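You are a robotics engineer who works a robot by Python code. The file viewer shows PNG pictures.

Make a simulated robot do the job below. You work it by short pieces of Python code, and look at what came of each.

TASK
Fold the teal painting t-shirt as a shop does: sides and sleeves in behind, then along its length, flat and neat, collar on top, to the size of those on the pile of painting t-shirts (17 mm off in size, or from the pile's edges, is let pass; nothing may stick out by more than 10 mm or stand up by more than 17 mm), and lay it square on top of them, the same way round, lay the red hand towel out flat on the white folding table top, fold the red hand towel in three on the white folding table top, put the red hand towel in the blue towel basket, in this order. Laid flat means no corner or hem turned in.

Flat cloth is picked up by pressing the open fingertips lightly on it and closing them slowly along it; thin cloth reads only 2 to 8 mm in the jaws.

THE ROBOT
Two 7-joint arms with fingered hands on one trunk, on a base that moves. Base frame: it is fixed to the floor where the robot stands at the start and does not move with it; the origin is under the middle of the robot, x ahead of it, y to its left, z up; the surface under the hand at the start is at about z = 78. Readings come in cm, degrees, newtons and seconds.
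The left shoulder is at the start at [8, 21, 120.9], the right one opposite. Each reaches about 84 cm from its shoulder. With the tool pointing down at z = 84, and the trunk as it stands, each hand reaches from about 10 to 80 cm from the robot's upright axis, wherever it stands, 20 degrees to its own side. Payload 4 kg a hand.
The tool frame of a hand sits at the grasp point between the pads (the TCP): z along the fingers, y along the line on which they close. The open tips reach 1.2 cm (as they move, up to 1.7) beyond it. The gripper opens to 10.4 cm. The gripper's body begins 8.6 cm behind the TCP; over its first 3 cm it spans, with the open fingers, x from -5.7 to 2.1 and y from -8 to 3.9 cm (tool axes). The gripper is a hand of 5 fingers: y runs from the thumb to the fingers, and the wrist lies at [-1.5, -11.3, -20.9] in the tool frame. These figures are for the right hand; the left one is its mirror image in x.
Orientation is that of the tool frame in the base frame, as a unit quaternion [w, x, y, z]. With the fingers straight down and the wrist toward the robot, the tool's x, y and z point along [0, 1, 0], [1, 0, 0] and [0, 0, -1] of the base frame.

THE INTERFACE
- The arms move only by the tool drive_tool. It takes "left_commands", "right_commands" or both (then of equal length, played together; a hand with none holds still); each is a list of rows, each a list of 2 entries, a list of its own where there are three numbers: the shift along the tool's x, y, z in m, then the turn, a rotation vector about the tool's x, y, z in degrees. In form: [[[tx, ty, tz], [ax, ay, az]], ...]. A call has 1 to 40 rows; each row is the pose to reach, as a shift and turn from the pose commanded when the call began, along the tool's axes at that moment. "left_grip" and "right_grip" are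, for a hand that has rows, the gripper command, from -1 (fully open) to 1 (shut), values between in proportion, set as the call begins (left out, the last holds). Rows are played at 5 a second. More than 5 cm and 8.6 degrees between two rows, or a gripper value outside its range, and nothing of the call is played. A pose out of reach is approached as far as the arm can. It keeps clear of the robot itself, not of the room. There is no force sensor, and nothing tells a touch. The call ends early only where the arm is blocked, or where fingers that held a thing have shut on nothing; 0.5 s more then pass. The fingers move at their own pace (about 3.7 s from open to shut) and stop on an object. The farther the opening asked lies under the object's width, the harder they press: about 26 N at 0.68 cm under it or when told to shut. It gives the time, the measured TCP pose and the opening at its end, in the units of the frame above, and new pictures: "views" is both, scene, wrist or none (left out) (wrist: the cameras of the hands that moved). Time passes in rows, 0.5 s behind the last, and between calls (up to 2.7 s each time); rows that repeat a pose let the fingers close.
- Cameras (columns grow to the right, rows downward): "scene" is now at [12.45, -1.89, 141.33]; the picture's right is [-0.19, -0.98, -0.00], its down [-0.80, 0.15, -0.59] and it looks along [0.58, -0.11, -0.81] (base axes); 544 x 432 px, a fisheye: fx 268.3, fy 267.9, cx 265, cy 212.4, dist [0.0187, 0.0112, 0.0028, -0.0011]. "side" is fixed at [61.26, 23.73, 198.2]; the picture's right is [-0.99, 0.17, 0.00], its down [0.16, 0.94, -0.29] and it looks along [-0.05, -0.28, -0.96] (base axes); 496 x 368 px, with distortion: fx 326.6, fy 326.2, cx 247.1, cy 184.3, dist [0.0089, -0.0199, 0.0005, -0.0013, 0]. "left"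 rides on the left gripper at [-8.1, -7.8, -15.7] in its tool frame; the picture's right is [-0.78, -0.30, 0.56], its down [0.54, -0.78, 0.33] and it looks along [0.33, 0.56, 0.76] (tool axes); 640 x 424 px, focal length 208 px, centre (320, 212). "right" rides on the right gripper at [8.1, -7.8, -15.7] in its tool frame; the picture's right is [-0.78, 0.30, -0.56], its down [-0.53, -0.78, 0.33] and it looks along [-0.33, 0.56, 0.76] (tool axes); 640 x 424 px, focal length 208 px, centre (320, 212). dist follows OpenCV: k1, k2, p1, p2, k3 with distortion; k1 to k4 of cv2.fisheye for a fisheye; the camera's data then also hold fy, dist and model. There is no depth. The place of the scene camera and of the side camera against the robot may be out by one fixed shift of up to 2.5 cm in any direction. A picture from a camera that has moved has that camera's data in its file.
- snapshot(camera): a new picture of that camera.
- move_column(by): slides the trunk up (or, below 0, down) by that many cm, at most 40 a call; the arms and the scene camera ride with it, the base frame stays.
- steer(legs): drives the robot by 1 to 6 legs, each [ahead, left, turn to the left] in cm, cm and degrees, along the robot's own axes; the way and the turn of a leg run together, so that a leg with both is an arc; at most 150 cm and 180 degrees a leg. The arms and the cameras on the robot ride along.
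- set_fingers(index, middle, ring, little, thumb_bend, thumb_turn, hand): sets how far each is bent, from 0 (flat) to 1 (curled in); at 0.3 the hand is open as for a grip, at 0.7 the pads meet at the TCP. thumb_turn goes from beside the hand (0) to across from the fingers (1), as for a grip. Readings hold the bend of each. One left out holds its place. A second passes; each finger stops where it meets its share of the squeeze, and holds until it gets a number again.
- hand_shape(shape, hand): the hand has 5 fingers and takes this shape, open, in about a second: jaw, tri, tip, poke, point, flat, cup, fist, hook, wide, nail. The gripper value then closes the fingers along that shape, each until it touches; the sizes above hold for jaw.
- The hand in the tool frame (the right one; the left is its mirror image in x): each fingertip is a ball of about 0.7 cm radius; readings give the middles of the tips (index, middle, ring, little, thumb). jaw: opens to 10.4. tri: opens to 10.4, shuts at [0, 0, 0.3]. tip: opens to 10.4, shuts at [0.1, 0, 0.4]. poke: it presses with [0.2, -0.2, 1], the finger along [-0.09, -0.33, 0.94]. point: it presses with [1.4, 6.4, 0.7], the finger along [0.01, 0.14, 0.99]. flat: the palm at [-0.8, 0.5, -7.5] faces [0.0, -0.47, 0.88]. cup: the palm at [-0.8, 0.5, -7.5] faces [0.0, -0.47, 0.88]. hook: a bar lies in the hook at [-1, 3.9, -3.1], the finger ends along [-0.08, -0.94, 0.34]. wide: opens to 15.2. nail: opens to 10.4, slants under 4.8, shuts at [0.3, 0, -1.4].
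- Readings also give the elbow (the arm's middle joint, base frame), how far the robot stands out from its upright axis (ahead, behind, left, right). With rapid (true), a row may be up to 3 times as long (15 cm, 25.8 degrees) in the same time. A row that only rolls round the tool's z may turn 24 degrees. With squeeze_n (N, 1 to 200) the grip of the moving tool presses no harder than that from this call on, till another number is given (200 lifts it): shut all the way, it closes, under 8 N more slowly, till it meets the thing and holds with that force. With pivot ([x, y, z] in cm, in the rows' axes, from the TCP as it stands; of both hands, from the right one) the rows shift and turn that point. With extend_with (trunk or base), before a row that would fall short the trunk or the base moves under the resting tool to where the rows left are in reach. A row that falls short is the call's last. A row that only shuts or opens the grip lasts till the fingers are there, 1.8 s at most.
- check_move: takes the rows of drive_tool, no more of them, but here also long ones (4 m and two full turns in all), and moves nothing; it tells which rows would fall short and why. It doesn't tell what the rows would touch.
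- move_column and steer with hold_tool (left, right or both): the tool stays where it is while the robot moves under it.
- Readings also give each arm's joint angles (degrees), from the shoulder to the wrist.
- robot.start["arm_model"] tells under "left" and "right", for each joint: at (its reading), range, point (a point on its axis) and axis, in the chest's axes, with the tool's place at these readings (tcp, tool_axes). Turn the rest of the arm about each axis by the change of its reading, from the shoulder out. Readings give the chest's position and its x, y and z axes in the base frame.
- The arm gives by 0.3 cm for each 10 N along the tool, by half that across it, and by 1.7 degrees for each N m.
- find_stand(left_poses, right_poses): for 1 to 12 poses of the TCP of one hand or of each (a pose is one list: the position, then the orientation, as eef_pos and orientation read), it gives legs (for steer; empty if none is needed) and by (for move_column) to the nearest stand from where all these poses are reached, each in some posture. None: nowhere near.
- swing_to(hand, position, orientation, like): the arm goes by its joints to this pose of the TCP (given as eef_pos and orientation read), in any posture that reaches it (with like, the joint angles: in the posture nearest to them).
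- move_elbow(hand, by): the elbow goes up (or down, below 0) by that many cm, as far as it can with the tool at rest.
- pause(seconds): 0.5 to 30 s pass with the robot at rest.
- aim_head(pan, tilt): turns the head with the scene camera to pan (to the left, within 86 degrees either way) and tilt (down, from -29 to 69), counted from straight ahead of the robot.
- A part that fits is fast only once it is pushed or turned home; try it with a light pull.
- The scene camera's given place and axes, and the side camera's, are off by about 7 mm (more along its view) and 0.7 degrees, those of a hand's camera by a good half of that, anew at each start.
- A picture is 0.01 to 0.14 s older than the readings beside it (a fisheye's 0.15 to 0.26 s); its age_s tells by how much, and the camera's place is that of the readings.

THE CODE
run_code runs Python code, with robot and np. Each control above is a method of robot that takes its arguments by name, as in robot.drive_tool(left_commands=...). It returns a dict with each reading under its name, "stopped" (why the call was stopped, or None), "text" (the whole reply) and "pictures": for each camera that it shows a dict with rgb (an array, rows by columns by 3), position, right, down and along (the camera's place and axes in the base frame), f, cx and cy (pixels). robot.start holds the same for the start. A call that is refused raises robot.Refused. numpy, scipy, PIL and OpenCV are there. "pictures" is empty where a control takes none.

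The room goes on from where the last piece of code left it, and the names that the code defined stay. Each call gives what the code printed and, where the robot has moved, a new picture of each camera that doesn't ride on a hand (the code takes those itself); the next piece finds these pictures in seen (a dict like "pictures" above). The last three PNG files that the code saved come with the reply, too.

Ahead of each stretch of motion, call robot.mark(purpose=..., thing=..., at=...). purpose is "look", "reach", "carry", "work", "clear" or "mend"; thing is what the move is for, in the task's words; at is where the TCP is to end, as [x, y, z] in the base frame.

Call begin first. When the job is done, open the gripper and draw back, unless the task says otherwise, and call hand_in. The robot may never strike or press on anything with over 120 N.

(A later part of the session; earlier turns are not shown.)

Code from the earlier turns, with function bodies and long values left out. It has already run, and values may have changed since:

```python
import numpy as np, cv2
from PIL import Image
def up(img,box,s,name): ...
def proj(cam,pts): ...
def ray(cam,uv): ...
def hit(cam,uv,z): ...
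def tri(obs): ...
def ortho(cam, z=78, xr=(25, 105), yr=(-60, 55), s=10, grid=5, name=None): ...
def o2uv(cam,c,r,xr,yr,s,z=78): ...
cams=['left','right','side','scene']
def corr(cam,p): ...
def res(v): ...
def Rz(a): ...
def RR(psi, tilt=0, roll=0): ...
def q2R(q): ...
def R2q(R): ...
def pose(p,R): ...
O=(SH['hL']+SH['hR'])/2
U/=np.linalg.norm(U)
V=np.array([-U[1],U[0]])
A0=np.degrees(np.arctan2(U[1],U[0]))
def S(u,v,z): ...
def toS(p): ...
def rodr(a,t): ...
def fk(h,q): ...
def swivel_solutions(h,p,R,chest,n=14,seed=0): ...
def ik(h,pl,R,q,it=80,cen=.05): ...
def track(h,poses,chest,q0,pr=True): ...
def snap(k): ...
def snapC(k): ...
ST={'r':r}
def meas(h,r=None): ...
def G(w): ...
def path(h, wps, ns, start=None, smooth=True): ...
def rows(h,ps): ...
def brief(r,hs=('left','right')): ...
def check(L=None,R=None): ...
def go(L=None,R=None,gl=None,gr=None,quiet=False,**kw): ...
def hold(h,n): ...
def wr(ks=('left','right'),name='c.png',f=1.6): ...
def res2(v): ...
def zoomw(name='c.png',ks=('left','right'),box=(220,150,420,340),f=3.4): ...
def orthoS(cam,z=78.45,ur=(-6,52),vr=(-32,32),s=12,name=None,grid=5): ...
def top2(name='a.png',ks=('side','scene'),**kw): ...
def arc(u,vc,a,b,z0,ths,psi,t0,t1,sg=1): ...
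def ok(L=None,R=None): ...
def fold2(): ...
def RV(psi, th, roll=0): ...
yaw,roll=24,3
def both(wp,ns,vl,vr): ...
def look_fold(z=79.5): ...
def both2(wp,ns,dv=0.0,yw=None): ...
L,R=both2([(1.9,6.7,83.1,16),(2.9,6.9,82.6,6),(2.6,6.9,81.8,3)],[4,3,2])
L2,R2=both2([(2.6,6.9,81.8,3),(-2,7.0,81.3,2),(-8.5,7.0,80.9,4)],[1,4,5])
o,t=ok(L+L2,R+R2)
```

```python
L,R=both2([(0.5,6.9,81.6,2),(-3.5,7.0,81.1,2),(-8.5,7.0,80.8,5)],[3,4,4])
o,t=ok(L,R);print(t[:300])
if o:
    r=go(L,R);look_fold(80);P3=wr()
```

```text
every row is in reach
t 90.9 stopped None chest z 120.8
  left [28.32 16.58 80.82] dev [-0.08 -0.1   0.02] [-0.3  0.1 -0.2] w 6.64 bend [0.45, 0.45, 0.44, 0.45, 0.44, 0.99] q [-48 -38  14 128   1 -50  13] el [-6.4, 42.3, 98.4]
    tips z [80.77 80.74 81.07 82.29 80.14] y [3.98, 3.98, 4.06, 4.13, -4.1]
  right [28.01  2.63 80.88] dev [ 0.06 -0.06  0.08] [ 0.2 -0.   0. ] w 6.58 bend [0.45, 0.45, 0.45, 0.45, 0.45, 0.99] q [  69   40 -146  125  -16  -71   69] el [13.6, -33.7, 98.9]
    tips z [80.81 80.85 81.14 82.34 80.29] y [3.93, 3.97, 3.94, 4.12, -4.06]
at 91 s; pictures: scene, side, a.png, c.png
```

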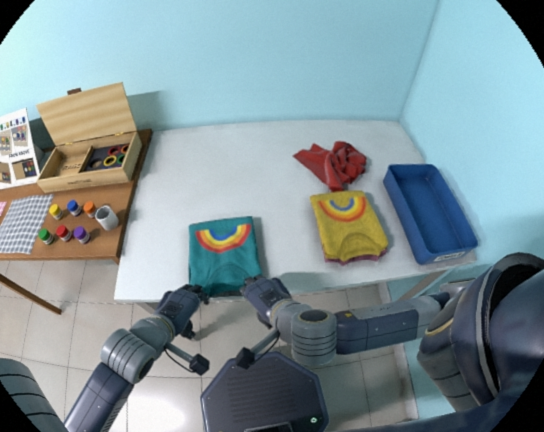

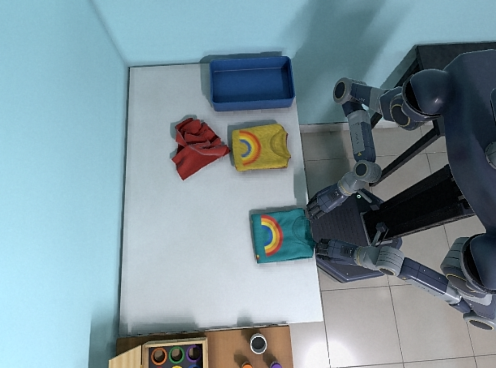

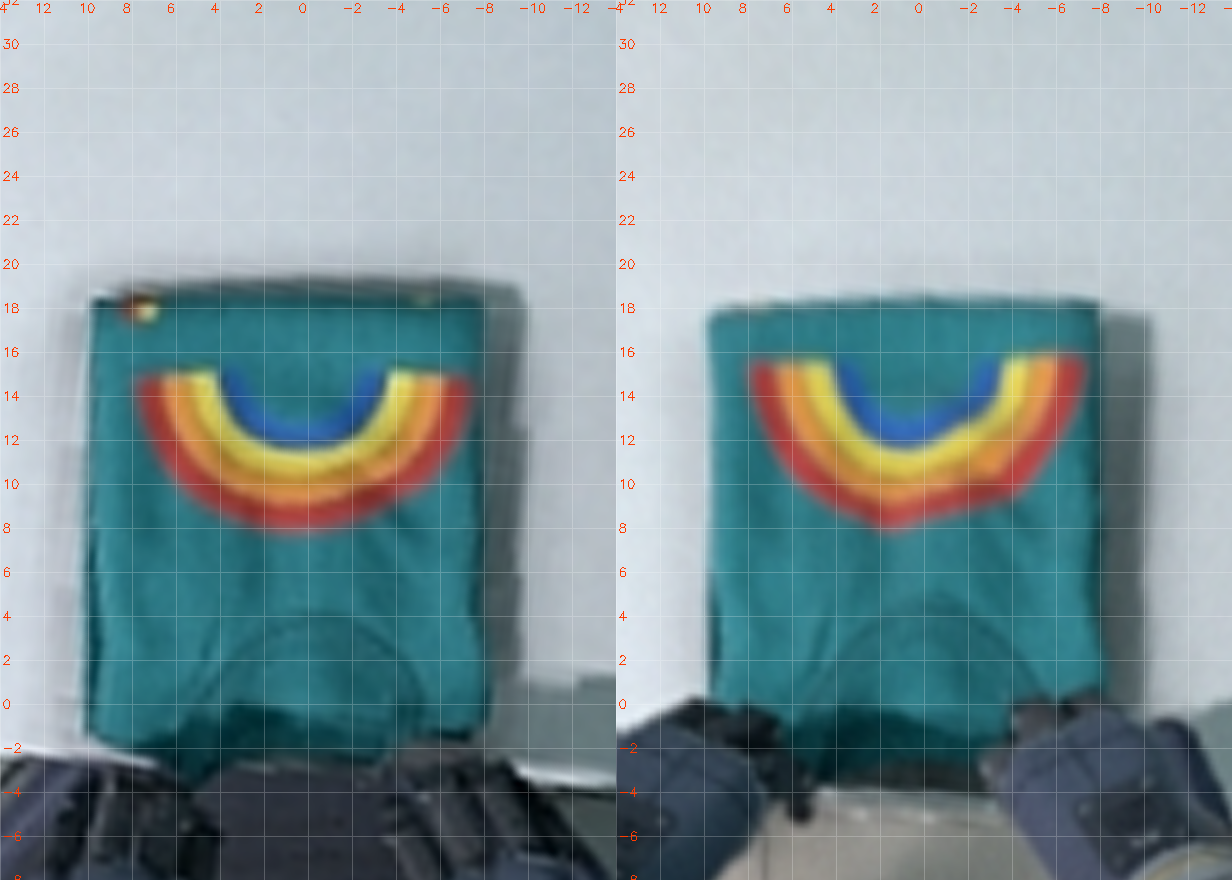

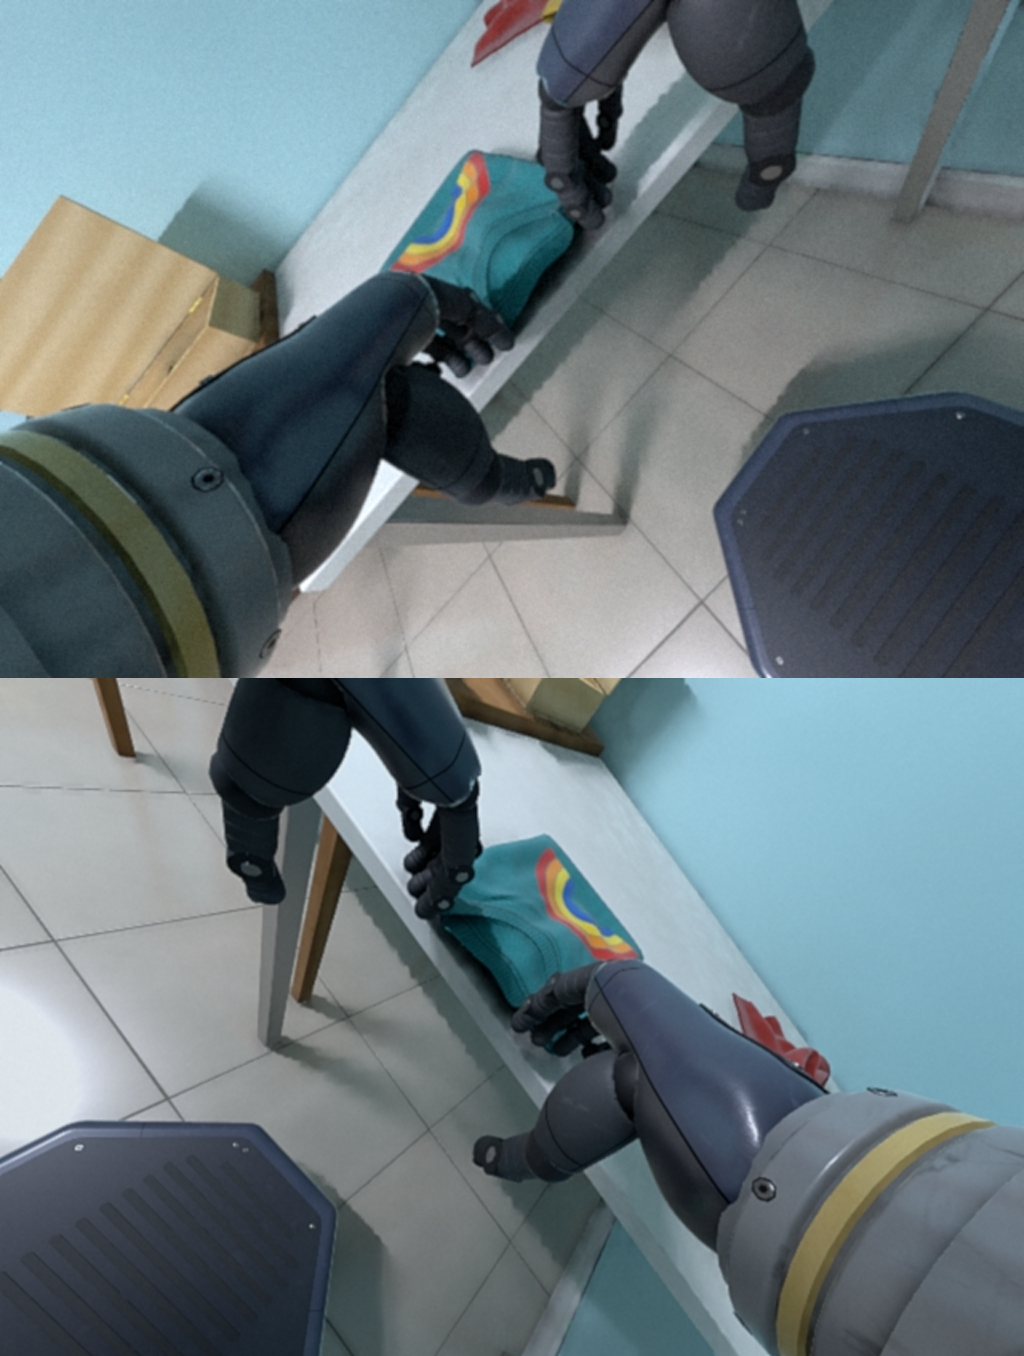

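```python
from scipy.ndimage import uniform_filter,gaussian_filter
def warp(cam,img,z,ur,vr,s):
    us=ur[1]-(np.arange(int((ur[1]-ur[0])*s))+.5)/s; vs=vr[1]-(np.arange(int((vr[1]-vr[0])*s))+.5)/s
    Ug,Vg=np.meshgrid(us,vs,indexing='ij');W=O+Ug[...,None]*U+Vg[...,None]*V
    uv=proj(cam,np.concatenate([W,np.full(Ug.shape+(1,),z)],-1)).astype(np.float32)
    return cv2.remap(img,uv[...,0],uv[...,1],cv2.INTER_CUBIC)
def avgsnap(k,n=4):
    cs=[snapC(k) for _ in range(n)];c=dict(cs[0]);c['rgb']=np.mean([x['rgb'] for x in cs],0).astype(np.uint8);return c
def heights(cl,ur,vr,zs,s=5,win=13,step=2):
    best=[]
    for z in zs:
        Ws=[]
        for c in cl:
            lab=cv2.cvtColor(c['rgb'],cv2.COLOR_RGB2LAB).astype(np.float32)
            w=warp(c,lab,z,ur,vr,s);w=gaussian_filter(w,(1,1,0));w=w-uniform_filter(w,(win,win,1));Ws.append(w)
        sc=0;n=0
        for i in range(len(Ws)):
            for j in range(i):
                a,b=Ws[i],Ws[j];f=lambda x:uniform_filter(x.sum(-1),win)
                sc=sc+f(a*b)/np.sqrt(f(a*a)*f(b*b)+30);n+=1
        best.append(sc/n)
    best=np.array(best);Z=np.array(zs)[best.argmax(0)];Q=best.max(0)
    vs=np.arange(vr[1]-1,vr[0],-step);print('u\\v  '+' '.join('%5.0f'%x for x in vs))
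    for u in np.arange(ur[1]-1,ur[0],-step):
        i=int((ur[1]-u)*s);print('%4.0f '%u+' '.join(('%5.1f'%Z[i,int((vr[1]-x)*s)] if Q[i,int((vr[1]-x)*s)]>.7 else '    .') for x in vs))
AV={k:avgsnap(k) for k in cams}
zs=np.arange(78,84,.1)
heights([AV['side'],AV['scene']],(-4,20),(-10,12),zs)
heights([AV['side'],AV['scene']],(0,24),(-45,-23),zs)
Image.fromarray(np.hstack([orthoS(AV[k],ur=(-6,22),vr=(-12,13),s=24,grid=2,z=80.7) for k in ('left','right')])).save('a.png')
Image.fromarray(np.hstack([cv2.resize(AV['left']['rgb'][80:240,230:390],None,fx=4.5,fy=4.5,interpolation=cv2.INTER_CUBIC),cv2.resize(AV['right']['rgb'][80:240,250:410],None,fx=4.5,fy=4.5,interpolation=cv2.INTER_CUBIC)])).save('b.png')
```

```text
u\v     11     9     7     5     3     1    -1    -3    -5    -7    -9
  19  79.4  79.1  78.8  78.9  78.9  78.9  78.9  78.9  78.9  78.8  78.2
  17  79.6  79.4     .     .     .  79.2  79.3     .     .  79.9  78.1
  15  78.7     .  80.7  80.6  80.3  80.4  80.4  80.5  81.0  81.2     .
  13  78.5  78.4  80.5  80.5  80.1  80.2  80.8  80.5  80.8  81.1     .
  11  78.3  78.2  80.6  80.5  80.0  80.0  80.5  80.6  81.0  81.1  79.0
   9  78.2  78.0  80.5  80.4  80.1  80.3  80.7  80.4  80.4  80.2  79.2
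   7  78.6     .  80.5  80.4  80.0  80.2  80.7  80.6  80.6  80.1  79.0
   5  79.0  78.9  80.3  80.5  80.5  80.7  81.0  80.9  80.7  79.6  78.2
   3  79.2  79.2  80.4  80.5  80.5  80.7  80.7  80.5  80.4  80.3  78.5
   1     .     .     .  80.5  80.0  79.8  80.0  80.1  82.9     .  80.4
  -1     .     .     .  80.3  79.9  79.8  80.0     .     .  81.9     .
  -3     .     .     .     .     .     .     .     .     .     .     .
u\v    -24   -26   -28   -30   -32   -34   -36   -38   -40   -42   -44
  23  80.0  81.2     .     .     .  81.4  81.5     .     .     .     .
  21  78.3  81.3     .     .  81.4  81.3  81.5     .     .     .     .
  19  78.6  78.0  82.1  81.7  81.7  81.5  81.8  81.9  82.1  82.0  82.0
  17  81.6  82.1  82.1  81.6  81.5  81.5  81.6  81.8  82.2  81.8  80.1
  15  78.6  82.2  81.9  81.6  81.4  81.5  81.6  81.8  82.3  82.1  82.2
  13  79.1  78.5  81.7  81.6  81.5  81.5  81.6  81.8  82.0  82.1  82.2
  11  78.6  81.9  81.7  81.6  81.6  81.6  81.6  81.6  83.4  82.2  82.5
   9  78.0  82.1  81.6  81.8  81.8  81.7  81.7     .  82.8  82.1  82.7
   7  78.0  82.0  81.6  81.5  81.7  81.7  81.7  81.5  81.8  82.1  82.7
   5  83.6  82.4  81.5  81.4  81.2  81.0  81.1  81.4  81.6  82.0  79.1
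   3  78.4     .     .  81.4     .  80.9  81.1  81.2     .     .     .
   1  78.4     .  79.9     .     .     .  83.7  80.6     .  79.5  79.1
at 91 s; pictures: a.png, b.png
```

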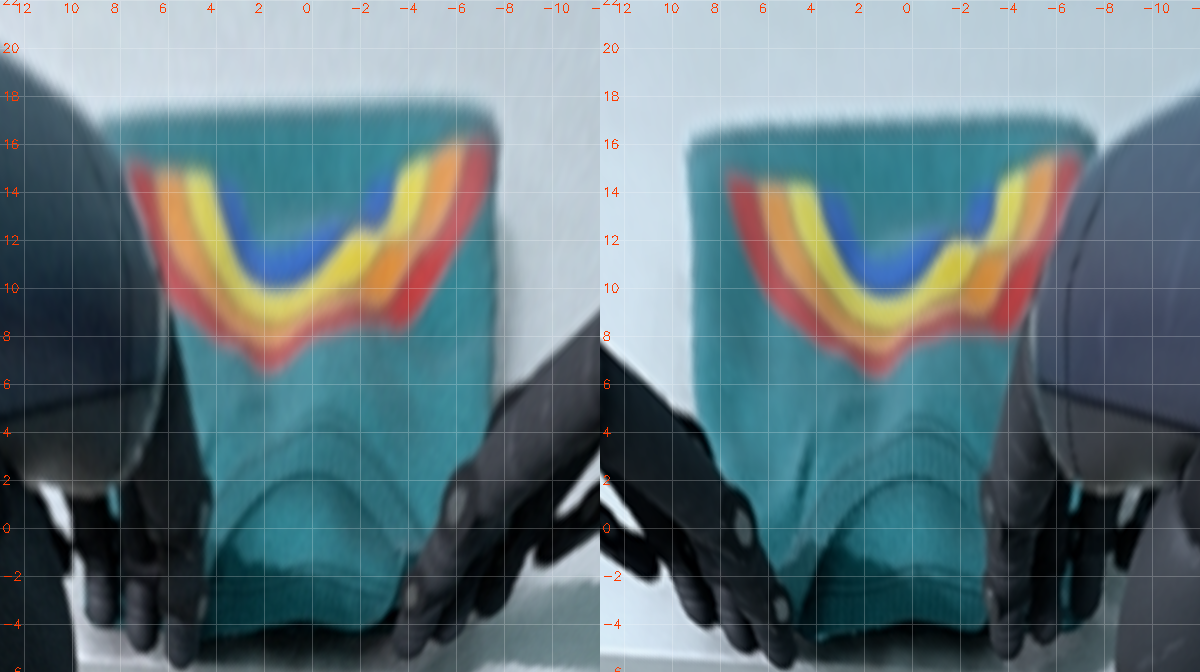

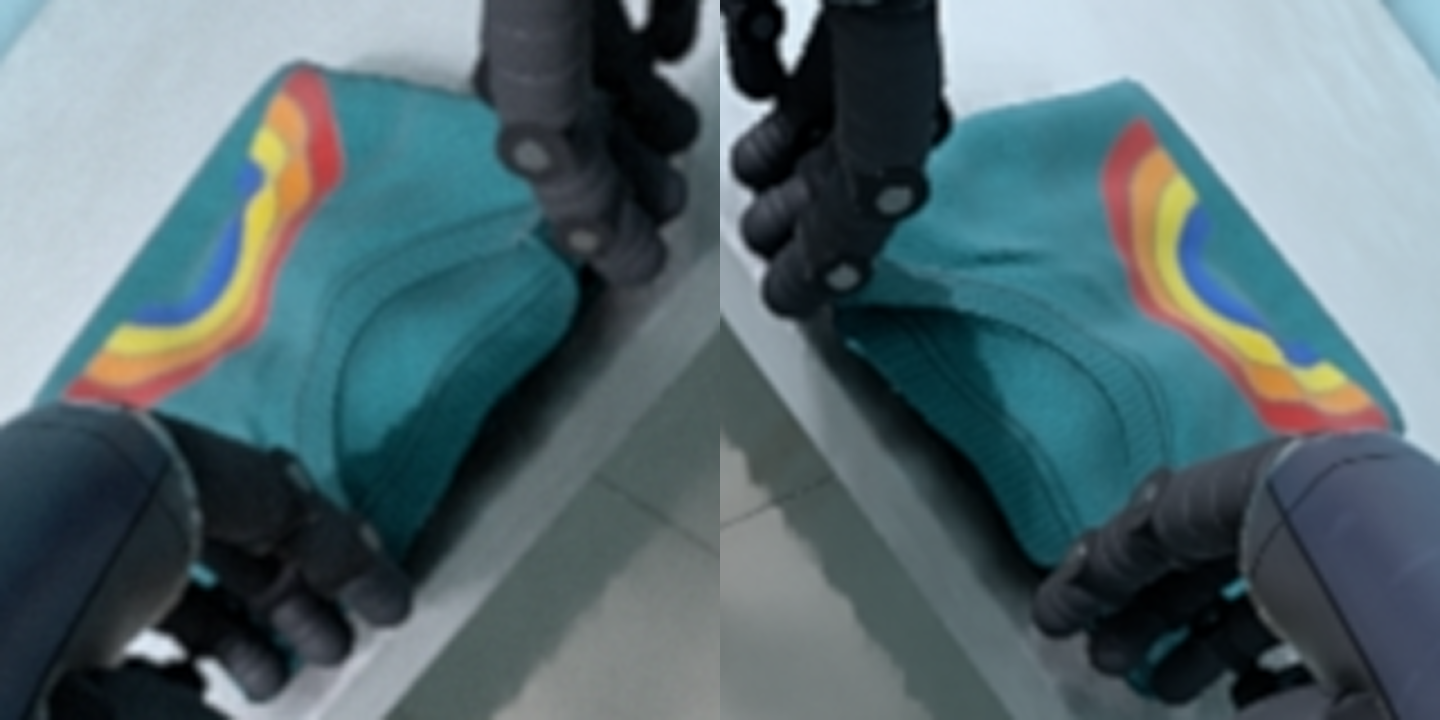

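```python
sd=AV['side']
for uv,z in [((361,135),0),((371,186),0),((413,45),75),((413,45),72)]: print(uv,hit(sd,uv,z).round(1))
up(sd['rgb'],(320,0,496,230),4,'a.png')
Image.fromarray(np.hstack([orthoS(AV[k],ur=(-9,3),vr=(-22,22),s=16,grid=2,z=78.05) for k in ('left','right')])).save('b.png')
Image.fromarray(np.vstack([orthoS(AV[k],ur=(-10,4),vr=(-50,30),s=16,grid=2,z=78.05) for k in ('side','scene')])).save('c.png')
qL=ST['r']['left_joint angles'];qR=ST['r']['right_joint angles']
for chest in ([-10,0,121],[-15,-3,121]):
    print(chest)
    for h,sg,q in (('left',1,qL),('right',-1,qR)):
        Rm=RR(A0-sg*20,48)
        track(h,[(S(-2,.85+sg*6.3,84),Rm),(S(-4.5,.85+sg*6.3,78.8),Rm),(S(12,.85+sg*6.3,102),Rm),(S(20,-34+sg*6.3,103),Rm),(S(3,-34+sg*6.3,84),Rm),(S(-6,-34+sg*6.3,84),Rm)],chest,q)
```

```text
(361, 135) [-31.4 -57.4   0. ]
(371, 186) [-28.1 -21.8   0. ]
(413, 45) [-32.6 -66.8  75. ]
(413, 45) [-34.8 -69.   72. ]
[-10, 0, 121]
l [35. 16. 84.] err 0.0 [-56 -34  37  99  -1  14  20] elbow [-13.  36.  97.] margin 31@2
l [32. 16. 79.] err 0.0 [-43 -31  28  90 -12  24  25] elbow [-15.  32.  96.] margin 34@2
l [ 49.  15. 102.] err 4.6 [-107  -44   94  105   23  -20   21] elbow [ 2. 41. 99.] margin 0@1
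l [ 55. -20. 103.] err 0.0 [-57  48  33  61 -39 -19  15] elbow [  9.   3. 100.] margin 50@1
l [ 38. -19.  84.] err 0.0 [-56  15  -2  67 -92 -34  96] elbow [ 1. 16. 92.] margin 51@1
l [ 29. -19.  84.] err 0.0 [-50   7 -23  77 -86 -50  94] elbow [-0. 20. 91.] margin 57@1
r [34.  3. 84.] err 0.0 [  47   31 -129   93  -68  -62  106] elbow [  8. -34.  96.] margin 17@3
r [32.  3. 79.] err 0.0 [  43   30 -134   84  -72  -68  116] elbow [  9. -33.  96.] margin 12@3
r [ 48.   3. 102.] err 0.0 [ 26  37 -74 101 -26 -46  59] elbow [ 13. -30.  97.] margin 46@4
r [ 55. -33. 103.] err 0.0 [ 73  73 -97  82  18   7  56] elbow [  4. -49. 113.] margin 34@1
r [ 38. -32.  84.] err 0.0 [  97   61 -133   86   48   34    6] elbow [ -7. -47. 108.] margin 9@1
r [ 29. -31.  84.] err 1.4 [ 107   68 -147   94   51   45   -1] elbow [-12. -48. 112.] margin 0@1
[-15, -3, 121]
l [35. 16. 84.] err 0.0 [-74 -34  54  92  -1  14  29] elbow [-14.  35.  97.] margin 31@2
l [32. 16. 79.] err 0.0 [-57 -27  46  84 -23  25  39] elbow [-16.  30.  95.] margin 39@2
l [ 49.  15. 102.] err 9.8 [-107  -54   94   94   29  -12   26] elbow [ -2.  42. 103.] margin 0@1
l [ 55. -20. 103.] err 87.6 [-107  -13   94  119 -106 -115   37] elbow [-7. 25. 92.] margin 0@1
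l [ 38. -19.  84.] err 0.0 [-49  17   2  65 -96 -25  98] elbow [-3. 13. 92.] margin 58@1
l [ 29. -19.  84.] err 0.0 [-47   6 -14  78 -89 -38  94] elbow [-6. 18. 91.] margin 59@1
r [34.  3. 84.] err 0.0 [  45   13 -103   85  -79  -39   97] elbow [ -4. -30.  92.] margin 43@3
r [32.  3. 79.] err 0.0 [  41   17 -112   76  -84  -49  112] elbow [ -1. -32.  93.] margin 35@3
r [ 48.   3. 102.] err 0.0 [ 12  41 -62  87 -26 -42  60] elbow [ 11. -30.  98.] margin 59@4
r [ 55. -33. 103.] err 0.0 [ 62  73 -94  74  26   5  47] elbow [  5. -50. 112.] margin 45@1
r [ 38. -32.  84.] err 0.0 [  94   48 -120   83   29   23   16] elbow [-11. -47. 102.] margin 12@1
r [ 29. -31.  84.] err 0.0 [  97   65 -145   94   65   41  -11] elbow [-12. -51. 110.] margin 2@3
at 91 s; pictures: a.png, b.png, c.png
```

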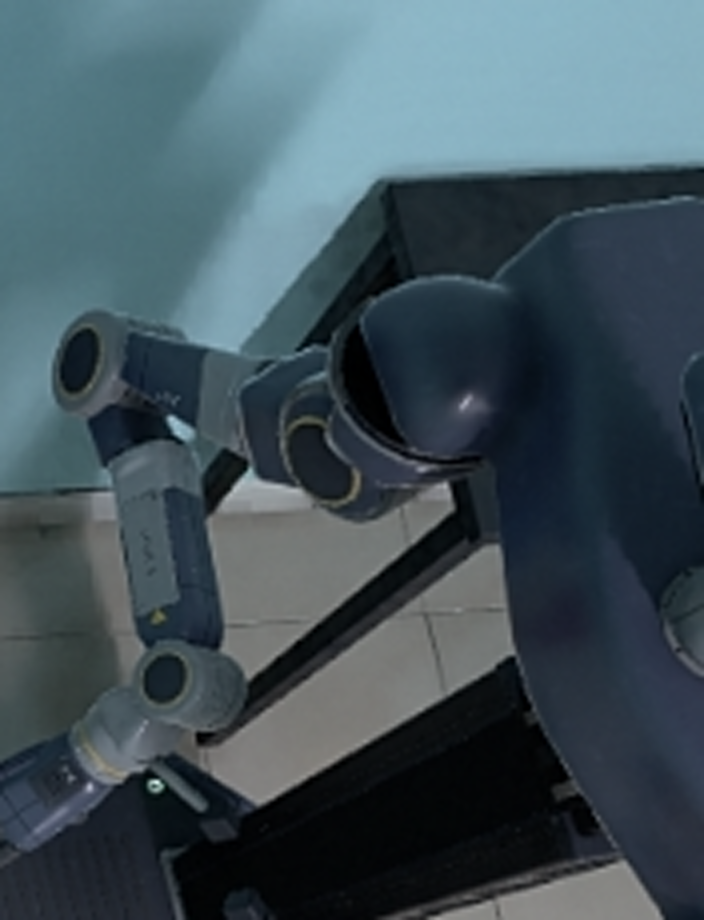

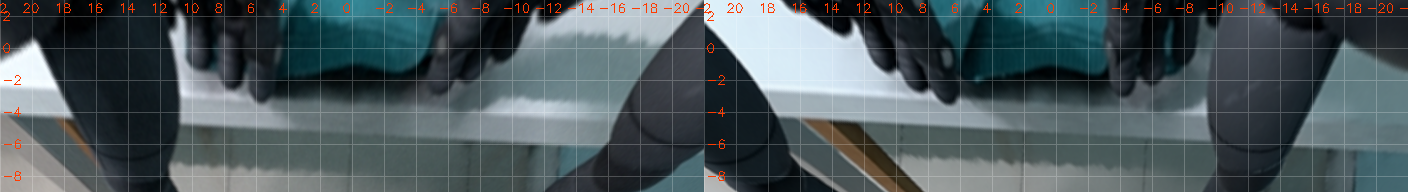

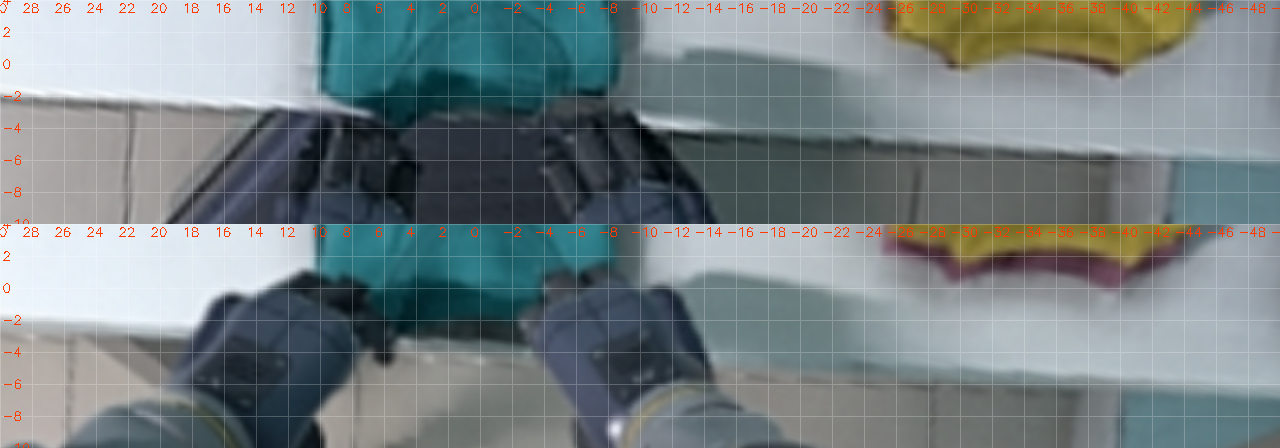

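```python
robot.mark(purpose='reach',thing='folded teal painting t-shirt',at=list(map(float,S(-1,7,83))))
r=robot.steer(legs=[[-10,0,-8]]);ST['r']=r
CMD={h:meas(h) for h in('left','right')}
brief(r);print(r['robot x, y, heading'],toS(CMD['left'][0]),toS(CMD['right'][0]))
cs=look_fold(80);P3=wr()
```

```text
t 92.9 stopped None chest z 120.8
  left [19.46 13.18 80.82] dev [0. 0. 0.] [0. 0. 0.] w 6.64 bend [0.45, 0.45, 0.44, 0.45, 0.44, 0.99] q [-48 -38  14 128   1 -50  13] el [-11.3, 43.5, 98.4]
    tips z [80.76 80.74 81.07 82.3  80.14] y [3.98, 3.98, 4.06, 4.13, -4.1]
  right [17.21 -0.58 80.89] dev [0. 0. 0.] [0. 0. 0.] w 6.58 bend [0.45, 0.45, 0.45, 0.45, 0.45, 0.99] q [  69   40 -146  125  -16  -71   68] el [-2.1, -34.6, 98.9]
    tips z [80.81 80.86 81.14 82.34 80.31] y [3.93, 3.97, 3.94, 4.12, -4.06]
[-10.65, 7.65, -8.2] [-17.27172803   3.86515652] [-18.87762506  -9.98479636]
at 93 s; pictures: scene, side, a.png, c.png
```

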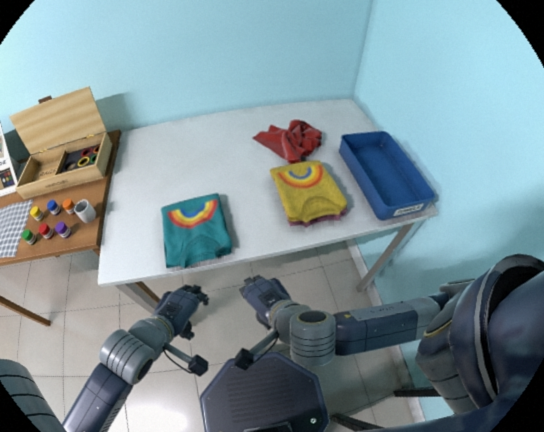

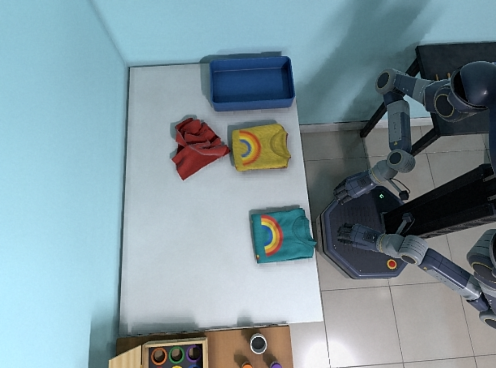

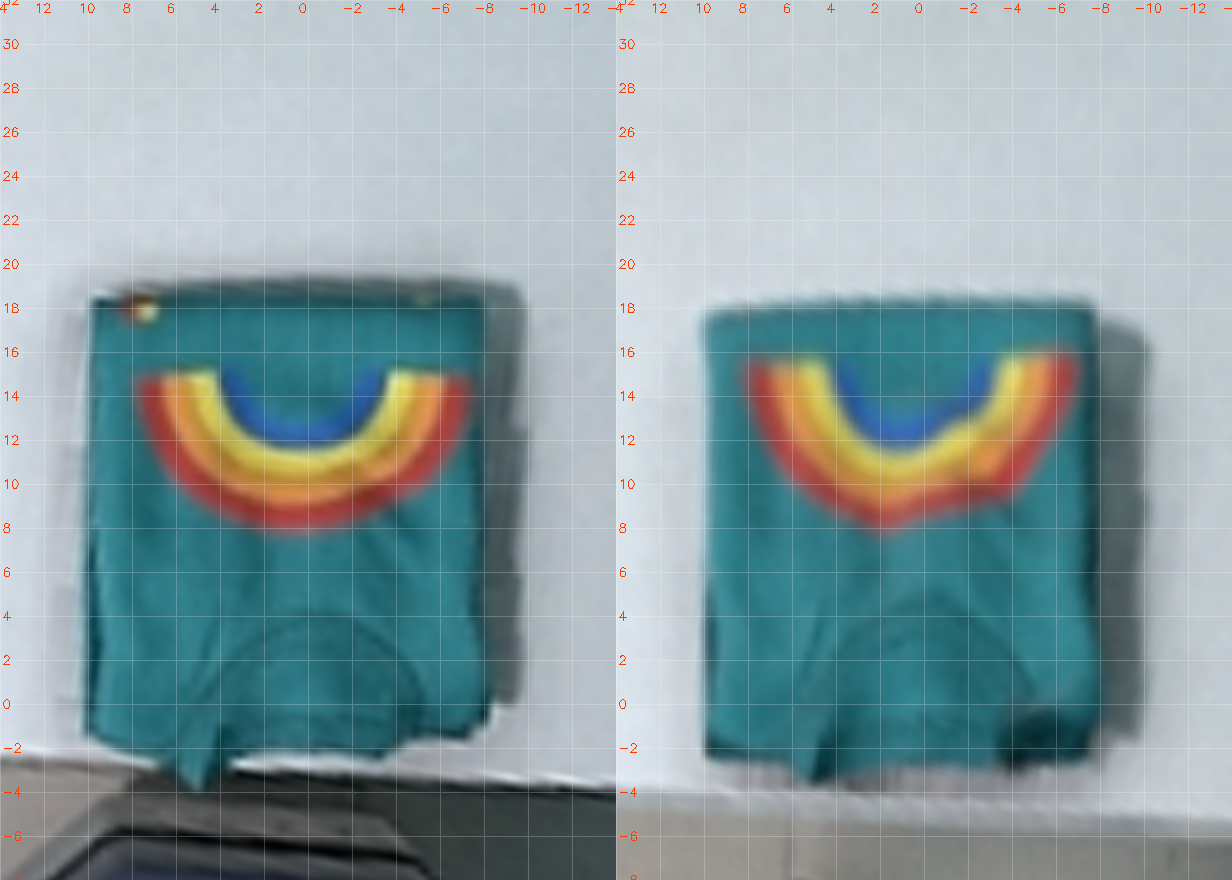

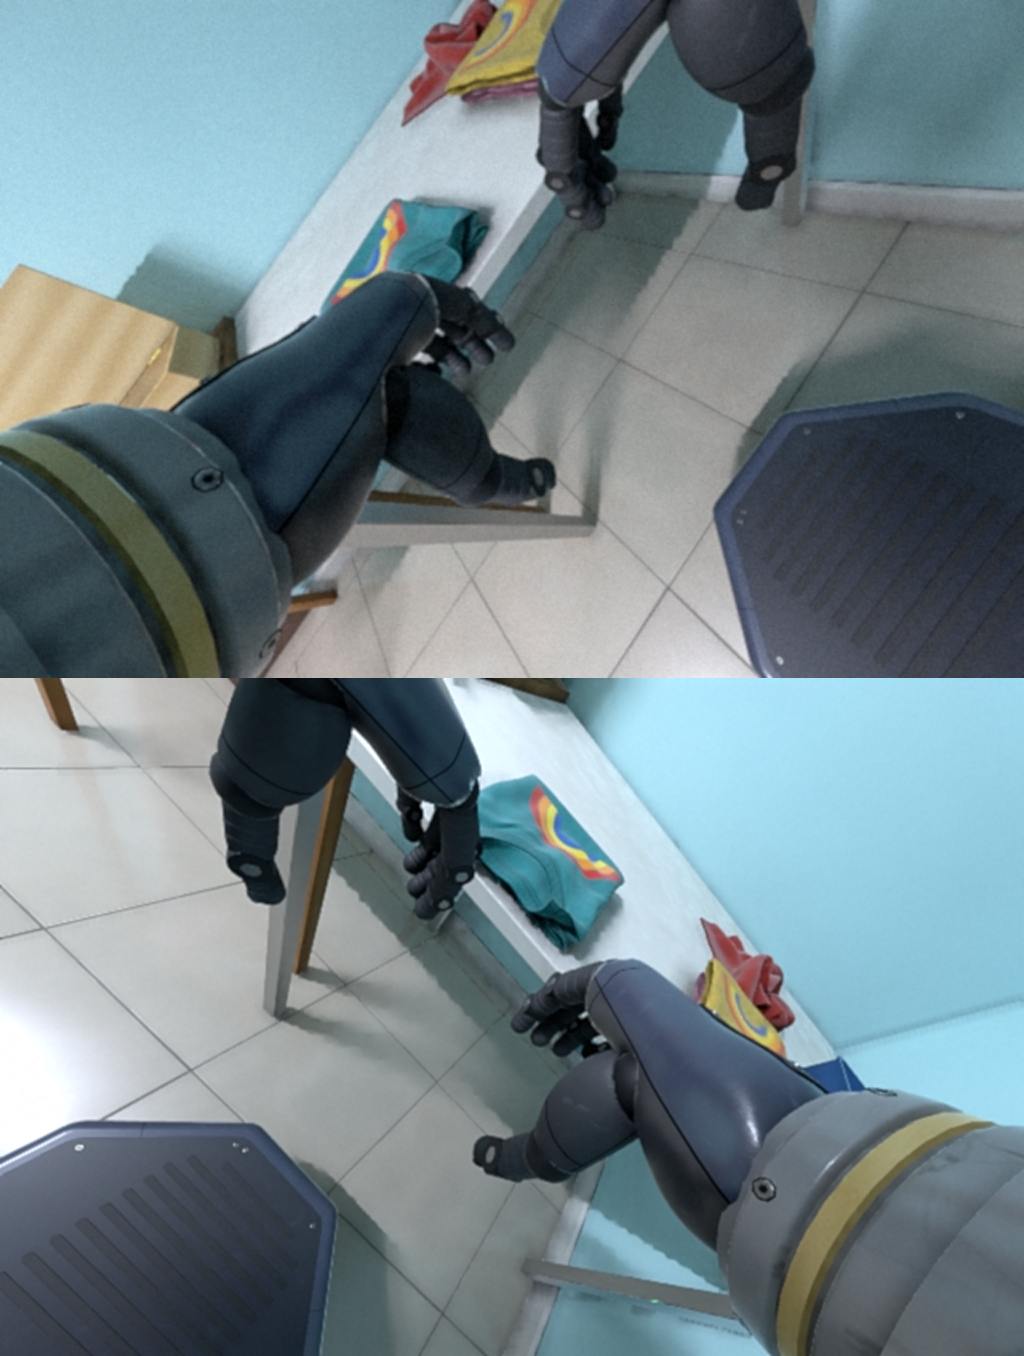

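```python
AV={k:avgsnap(k) for k in cams}
Image.fromarray(np.hstack([cv2.resize(AV['left']['rgb'][110:190,230:320],None,fx=8,fy=8,interpolation=cv2.INTER_CUBIC),cv2.resize(AV['right']['rgb'][100:180,300:390],None,fx=8,fy=8,interpolation=cv2.INTER_CUBIC)])).save('b.png')
Image.fromarray(np.hstack([cv2.resize(AV['scene']['rgb'][190:275,155:240],None,fx=8,fy=8,interpolation=cv2.INTER_CUBIC),cv2.resize(AV['side']['rgb'][195:280,240:325],None,fx=8,fy=8,interpolation=cv2.INTER_CUBIC)])).save('a.png')
```

```text
at 93 s; pictures: b.png, a.png
```

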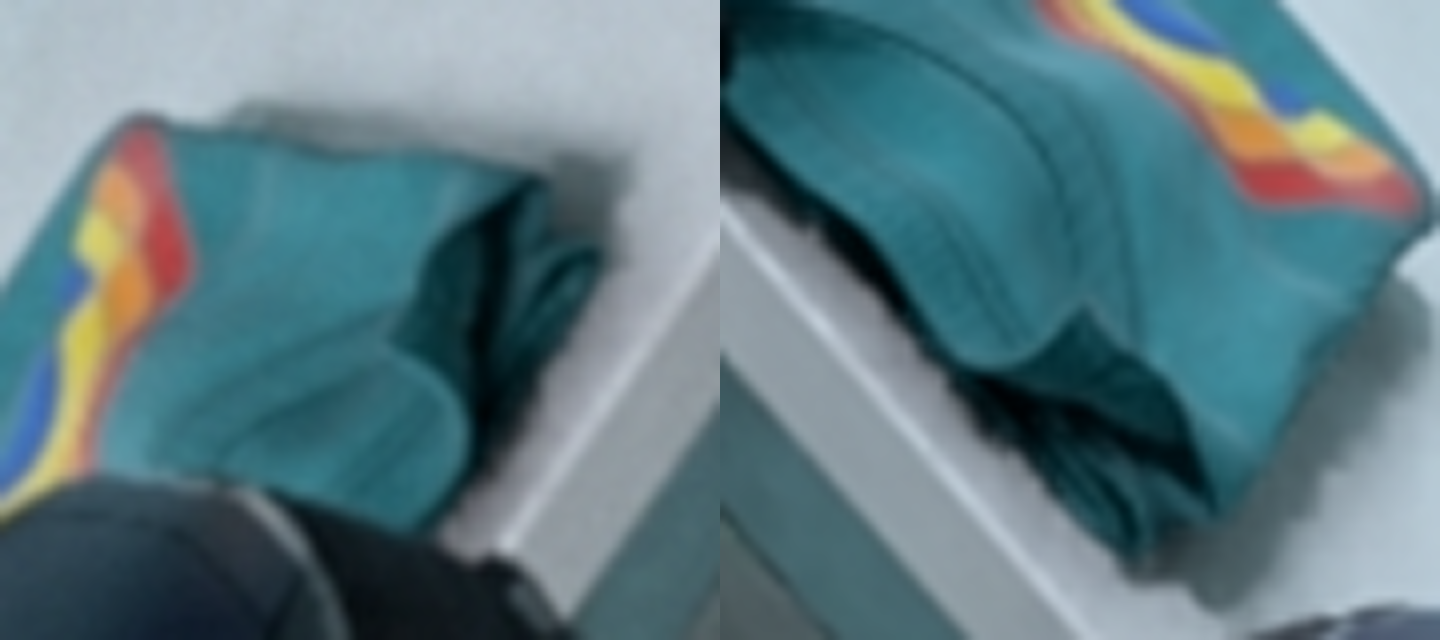

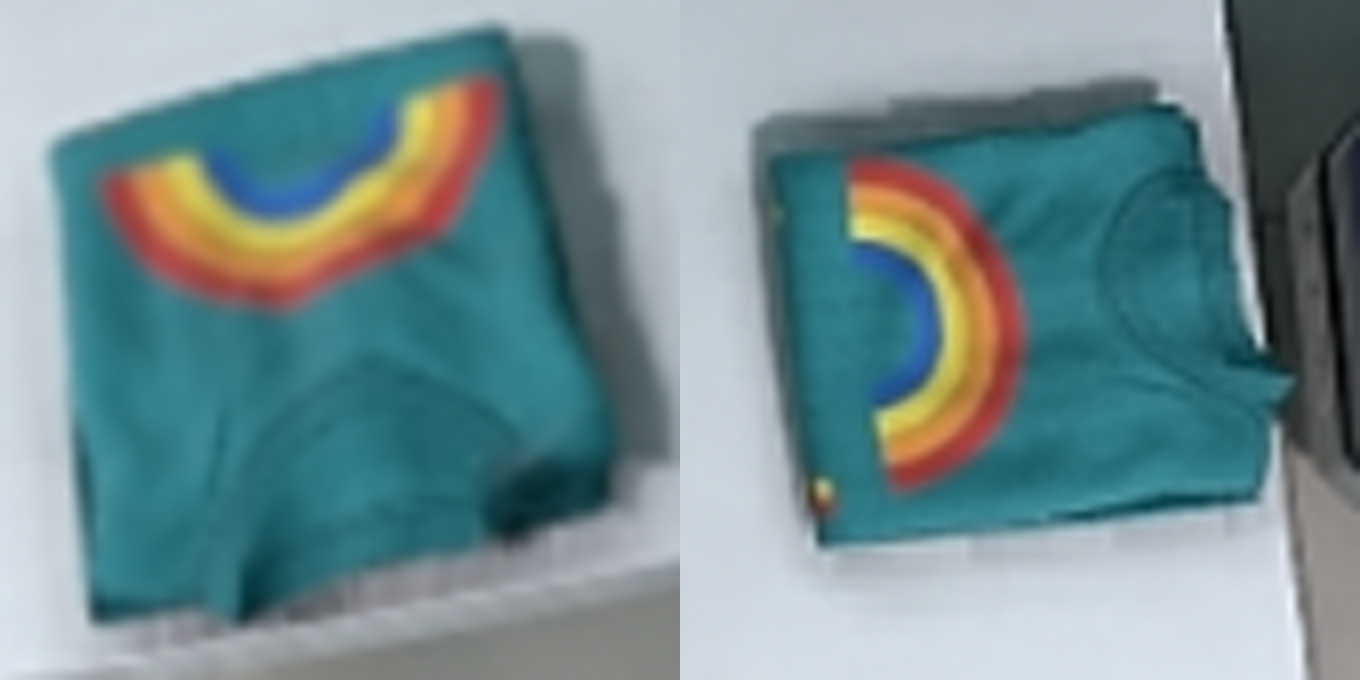

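```python
YW=20
def pair(wp,ns,start=None):
    out=[]
    for h,sg in(('left',1),('right',-1)):
        out.append(path(h,[(S(u,vc+sg*w,z),RR(A0-sg*YW,th)) for u,vc,w,z,th in wp],ns,start=None if start is None else start[h]))
    return out
VC=0.85
appr=[(-8,VC,7.3,81,30),(-1.6,VC,7.25,79.8,45),(-1.35,VC,7.25,77,45)]
La,Ra=pair(appr,[6,4,2])
rest=[(-1.35,VC,7.25,75.5,45),(-5.8,VC,7.25,75.5,45),(-4.6,VC,6.3,79,45),(-3,VC-1,6.3,86,45),(2,VC-4,6.3,94,43),(10,-10,6.3,100,40),(17,-22,6.3,102,40),(20,-34,6.3,100,40),(12,-34,6.3,94,42),(4,-34,6.3,83,45),(-5,-34,6.3,83,40)]
Lr,Rr=pair(rest,[1,1,2,2,2,3,3,3,3,3,2],start={'left':La[-1],'right':Ra[-1]})
print(len(La+Lr),robot.check_move(left_commands=rows('left',La+Lr),right_commands=rows('right',Ra+Rr))['text'])
print(robot.check_move(left_commands=rows('left',La),right_commands=rows('right',Ra))['text'])
```

```text
37 every row is in reach
left fingertips at the last pose, as now bent (base frame): [[33.1, -20.8, 85.3], [33.7, -19.2, 85.3], [34.2, -17.6, 85.7], [34.0, -16.0, 86.6], [27.5, -17.8, 80.1]]
right fingertips at the last pose, as now bent (base frame): [[32.7, -30.0, 85.3], [33.2, -31.6, 85.3], [33.4, -33.3, 85.6], [33.2, -34.8, 86.6], [26.9, -32.4, 80.1]]
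every row is in reach
left fingertips at the last pose, as now bent (base frame): [[38.2, 14.9, 79.5], [38.9, 16.4, 79.5], [39.3, 18.1, 79.9], [39.1, 19.7, 80.7], [33.1, 17.7, 73.9]]
right fingertips at the last pose, as now bent (base frame): [[37.7, 3.7, 79.6], [38.2, 2.1, 79.6], [38.4, 0.3, 79.9], [38.1, -1.2, 80.8], [32.3, 1.4, 73.9]]
at 93 s; pictures: scene, side
```

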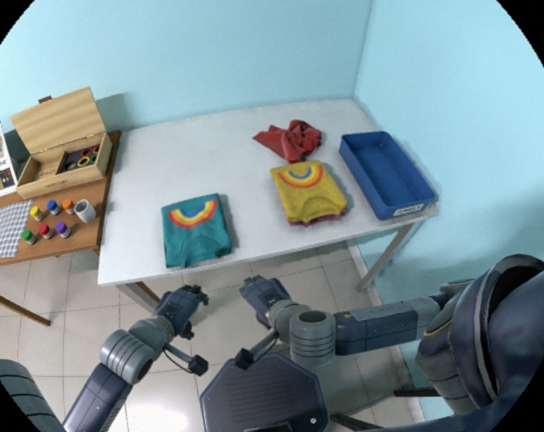

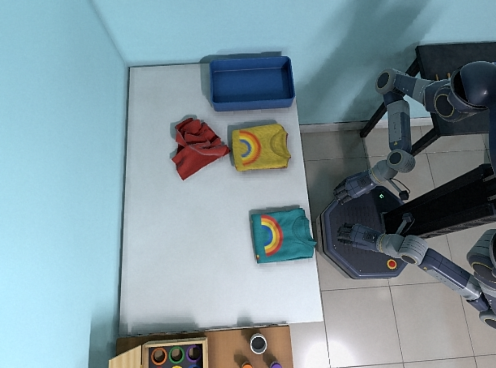

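```python
r=go(La,Ra,gl=-1,gr=-1);P3=wr()
for h in('left','right'):
    p,Rm=meas(h);print([np.r_[toS(p+Rm@np.array(t)),(p+Rm@np.array(t))[2]].round(1) for t in r[h+'_fingertips']])
```

```text
t 95.7 stopped None chest z 120.8
  left [35.57 16.72 76.99] dev [ 0.01  0.05 -0.01] [-0.2 -0.  -0.2] w 10.36 bend [0.3, 0.3, 0.3, 0.34, 0.3, 0.97] q [-30 -26  18  90  -8  18  15] el [-11.6, 35.9, 94.6]
    tips z [80.85 80.91 81.23 81.98 72.63] y [5.78, 5.94, 5.97, 5.34, -5.99]
  right [34.87  2.24 77.02] dev [-0.02  0.06  0.02] [ 0.  -0.1  0. ] w 9.66 bend [0.31, 0.3, 0.3, 0.33, 0.35, 0.97] q [  65   27 -133   83  -88  -39  121] el [-2.6, -29.0, 94.8]
    tips z [80.83 80.85 81.35 82.18 72.71] y [5.72, 5.83, 6.1, 5.48, -5.94]
[array([ 2.5,  6.1, 80.9]), array([ 3.2,  7.6, 80.9]), array([ 3.6,  9.4, 81.2]), array([ 2.5, 11.3, 82. ]), array([-5.2,  9.6, 72.6])]
[array([ 2.4, -4.3, 80.8]), array([ 3.2, -5.9, 80.9]), array([ 3.6, -7.5, 81.4]), array([ 2.6, -9.6, 82.2]), array([-5.2, -7.7, 72.7])]
at 97 s; pictures: scene, side, c.png
```

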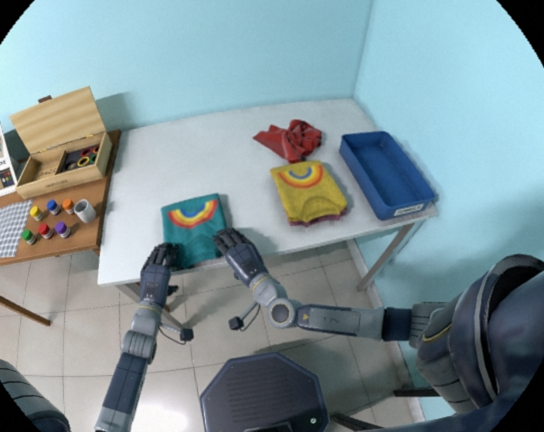

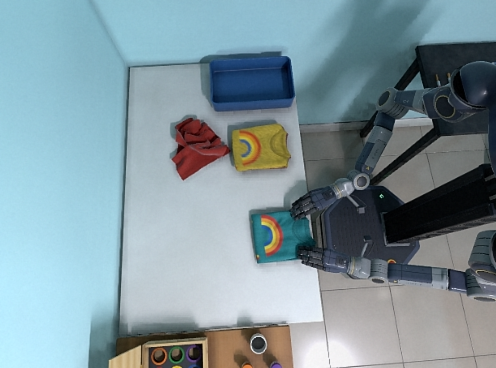

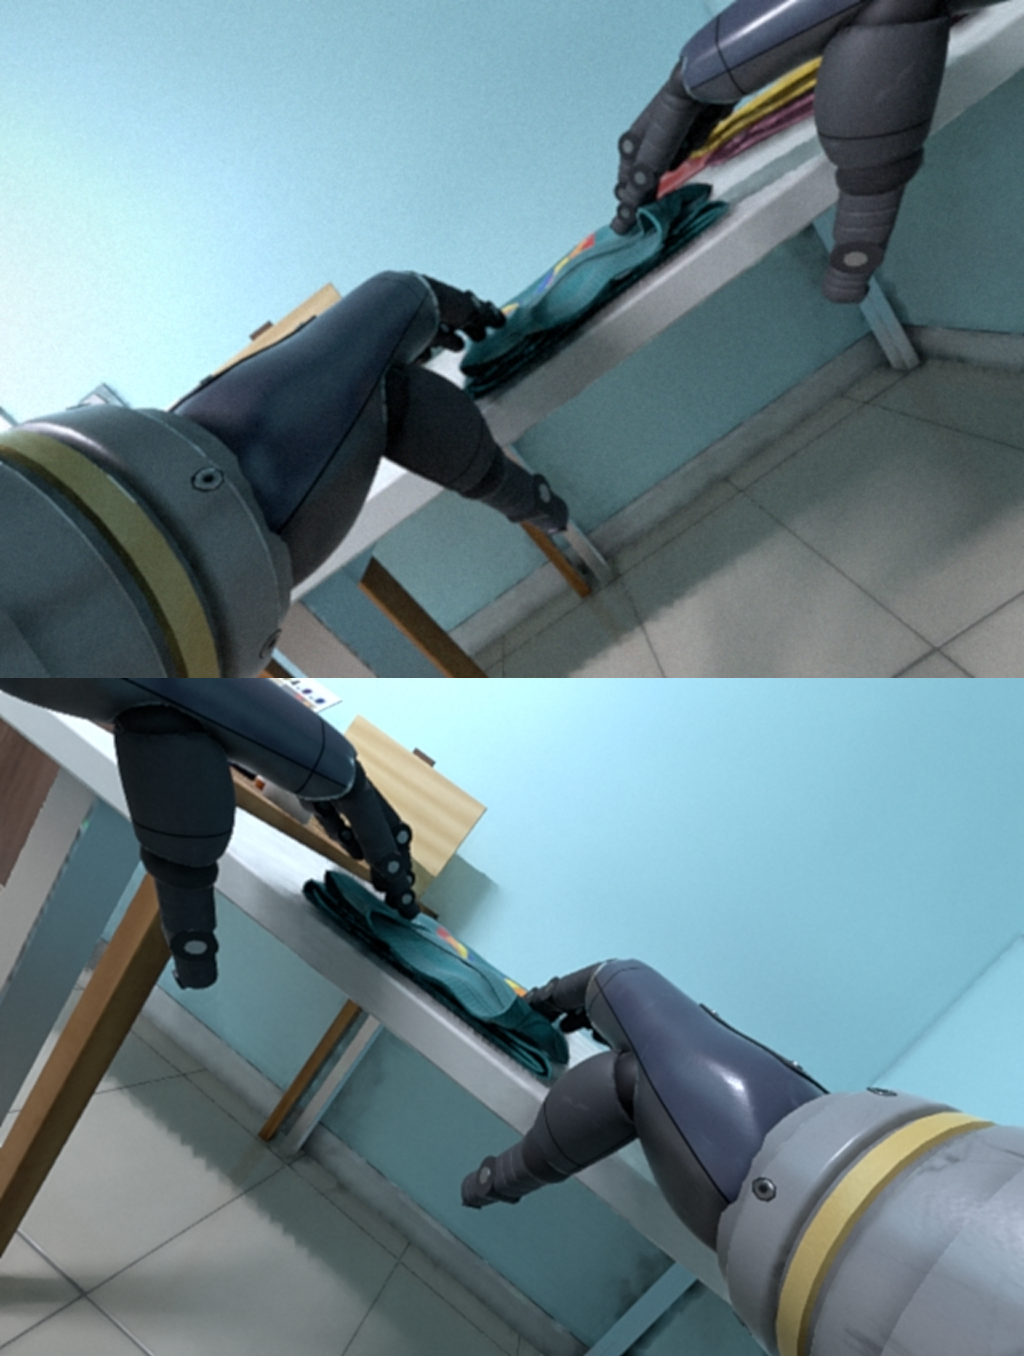

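```python
robot.mark(purpose='work',thing='folded teal painting t-shirt (slide its end over the table edge)',at=list(map(float,S(-6.2,8.1,75.6))))
L,R=pair([(-1.35,VC,7.25,75.6,45)],[4])
r=go(L,R);zoomw(name='b.png',box=(170,100,470,340),f=2.4)
```

```text
t 98.2 stopped None chest z 120.81
  left [35.58 16.69 75.65] dev [0.02 0.02 0.05] [-0.1 -0.1 -0.1] w 10.39 bend [0.3, 0.3, 0.3, 0.34, 0.3, 0.97] q [-30 -25  18  86  -8  20  14] el [-11.2, 35.5, 94.3]
    tips z [79.66 79.63 79.89 80.64 71.29] y [5.91, 6.0, 5.97, 5.34, -5.99]
  right [34.87  2.21 75.68] dev [-0.02  0.03  0.08] [ 0.1 -0.2  0.1] w 9.69 bend [0.3, 0.3, 0.29, 0.32, 0.35, 0.97] q [  63   27 -132   79  -91  -40  124] el [-2.2, -28.6, 94.6]
    tips z [79.53 79.72 80.02 80.94 71.37] y [5.8, 6.05, 6.1, 5.6, -5.94]
at 99 s; pictures: scene, side, b.png
```

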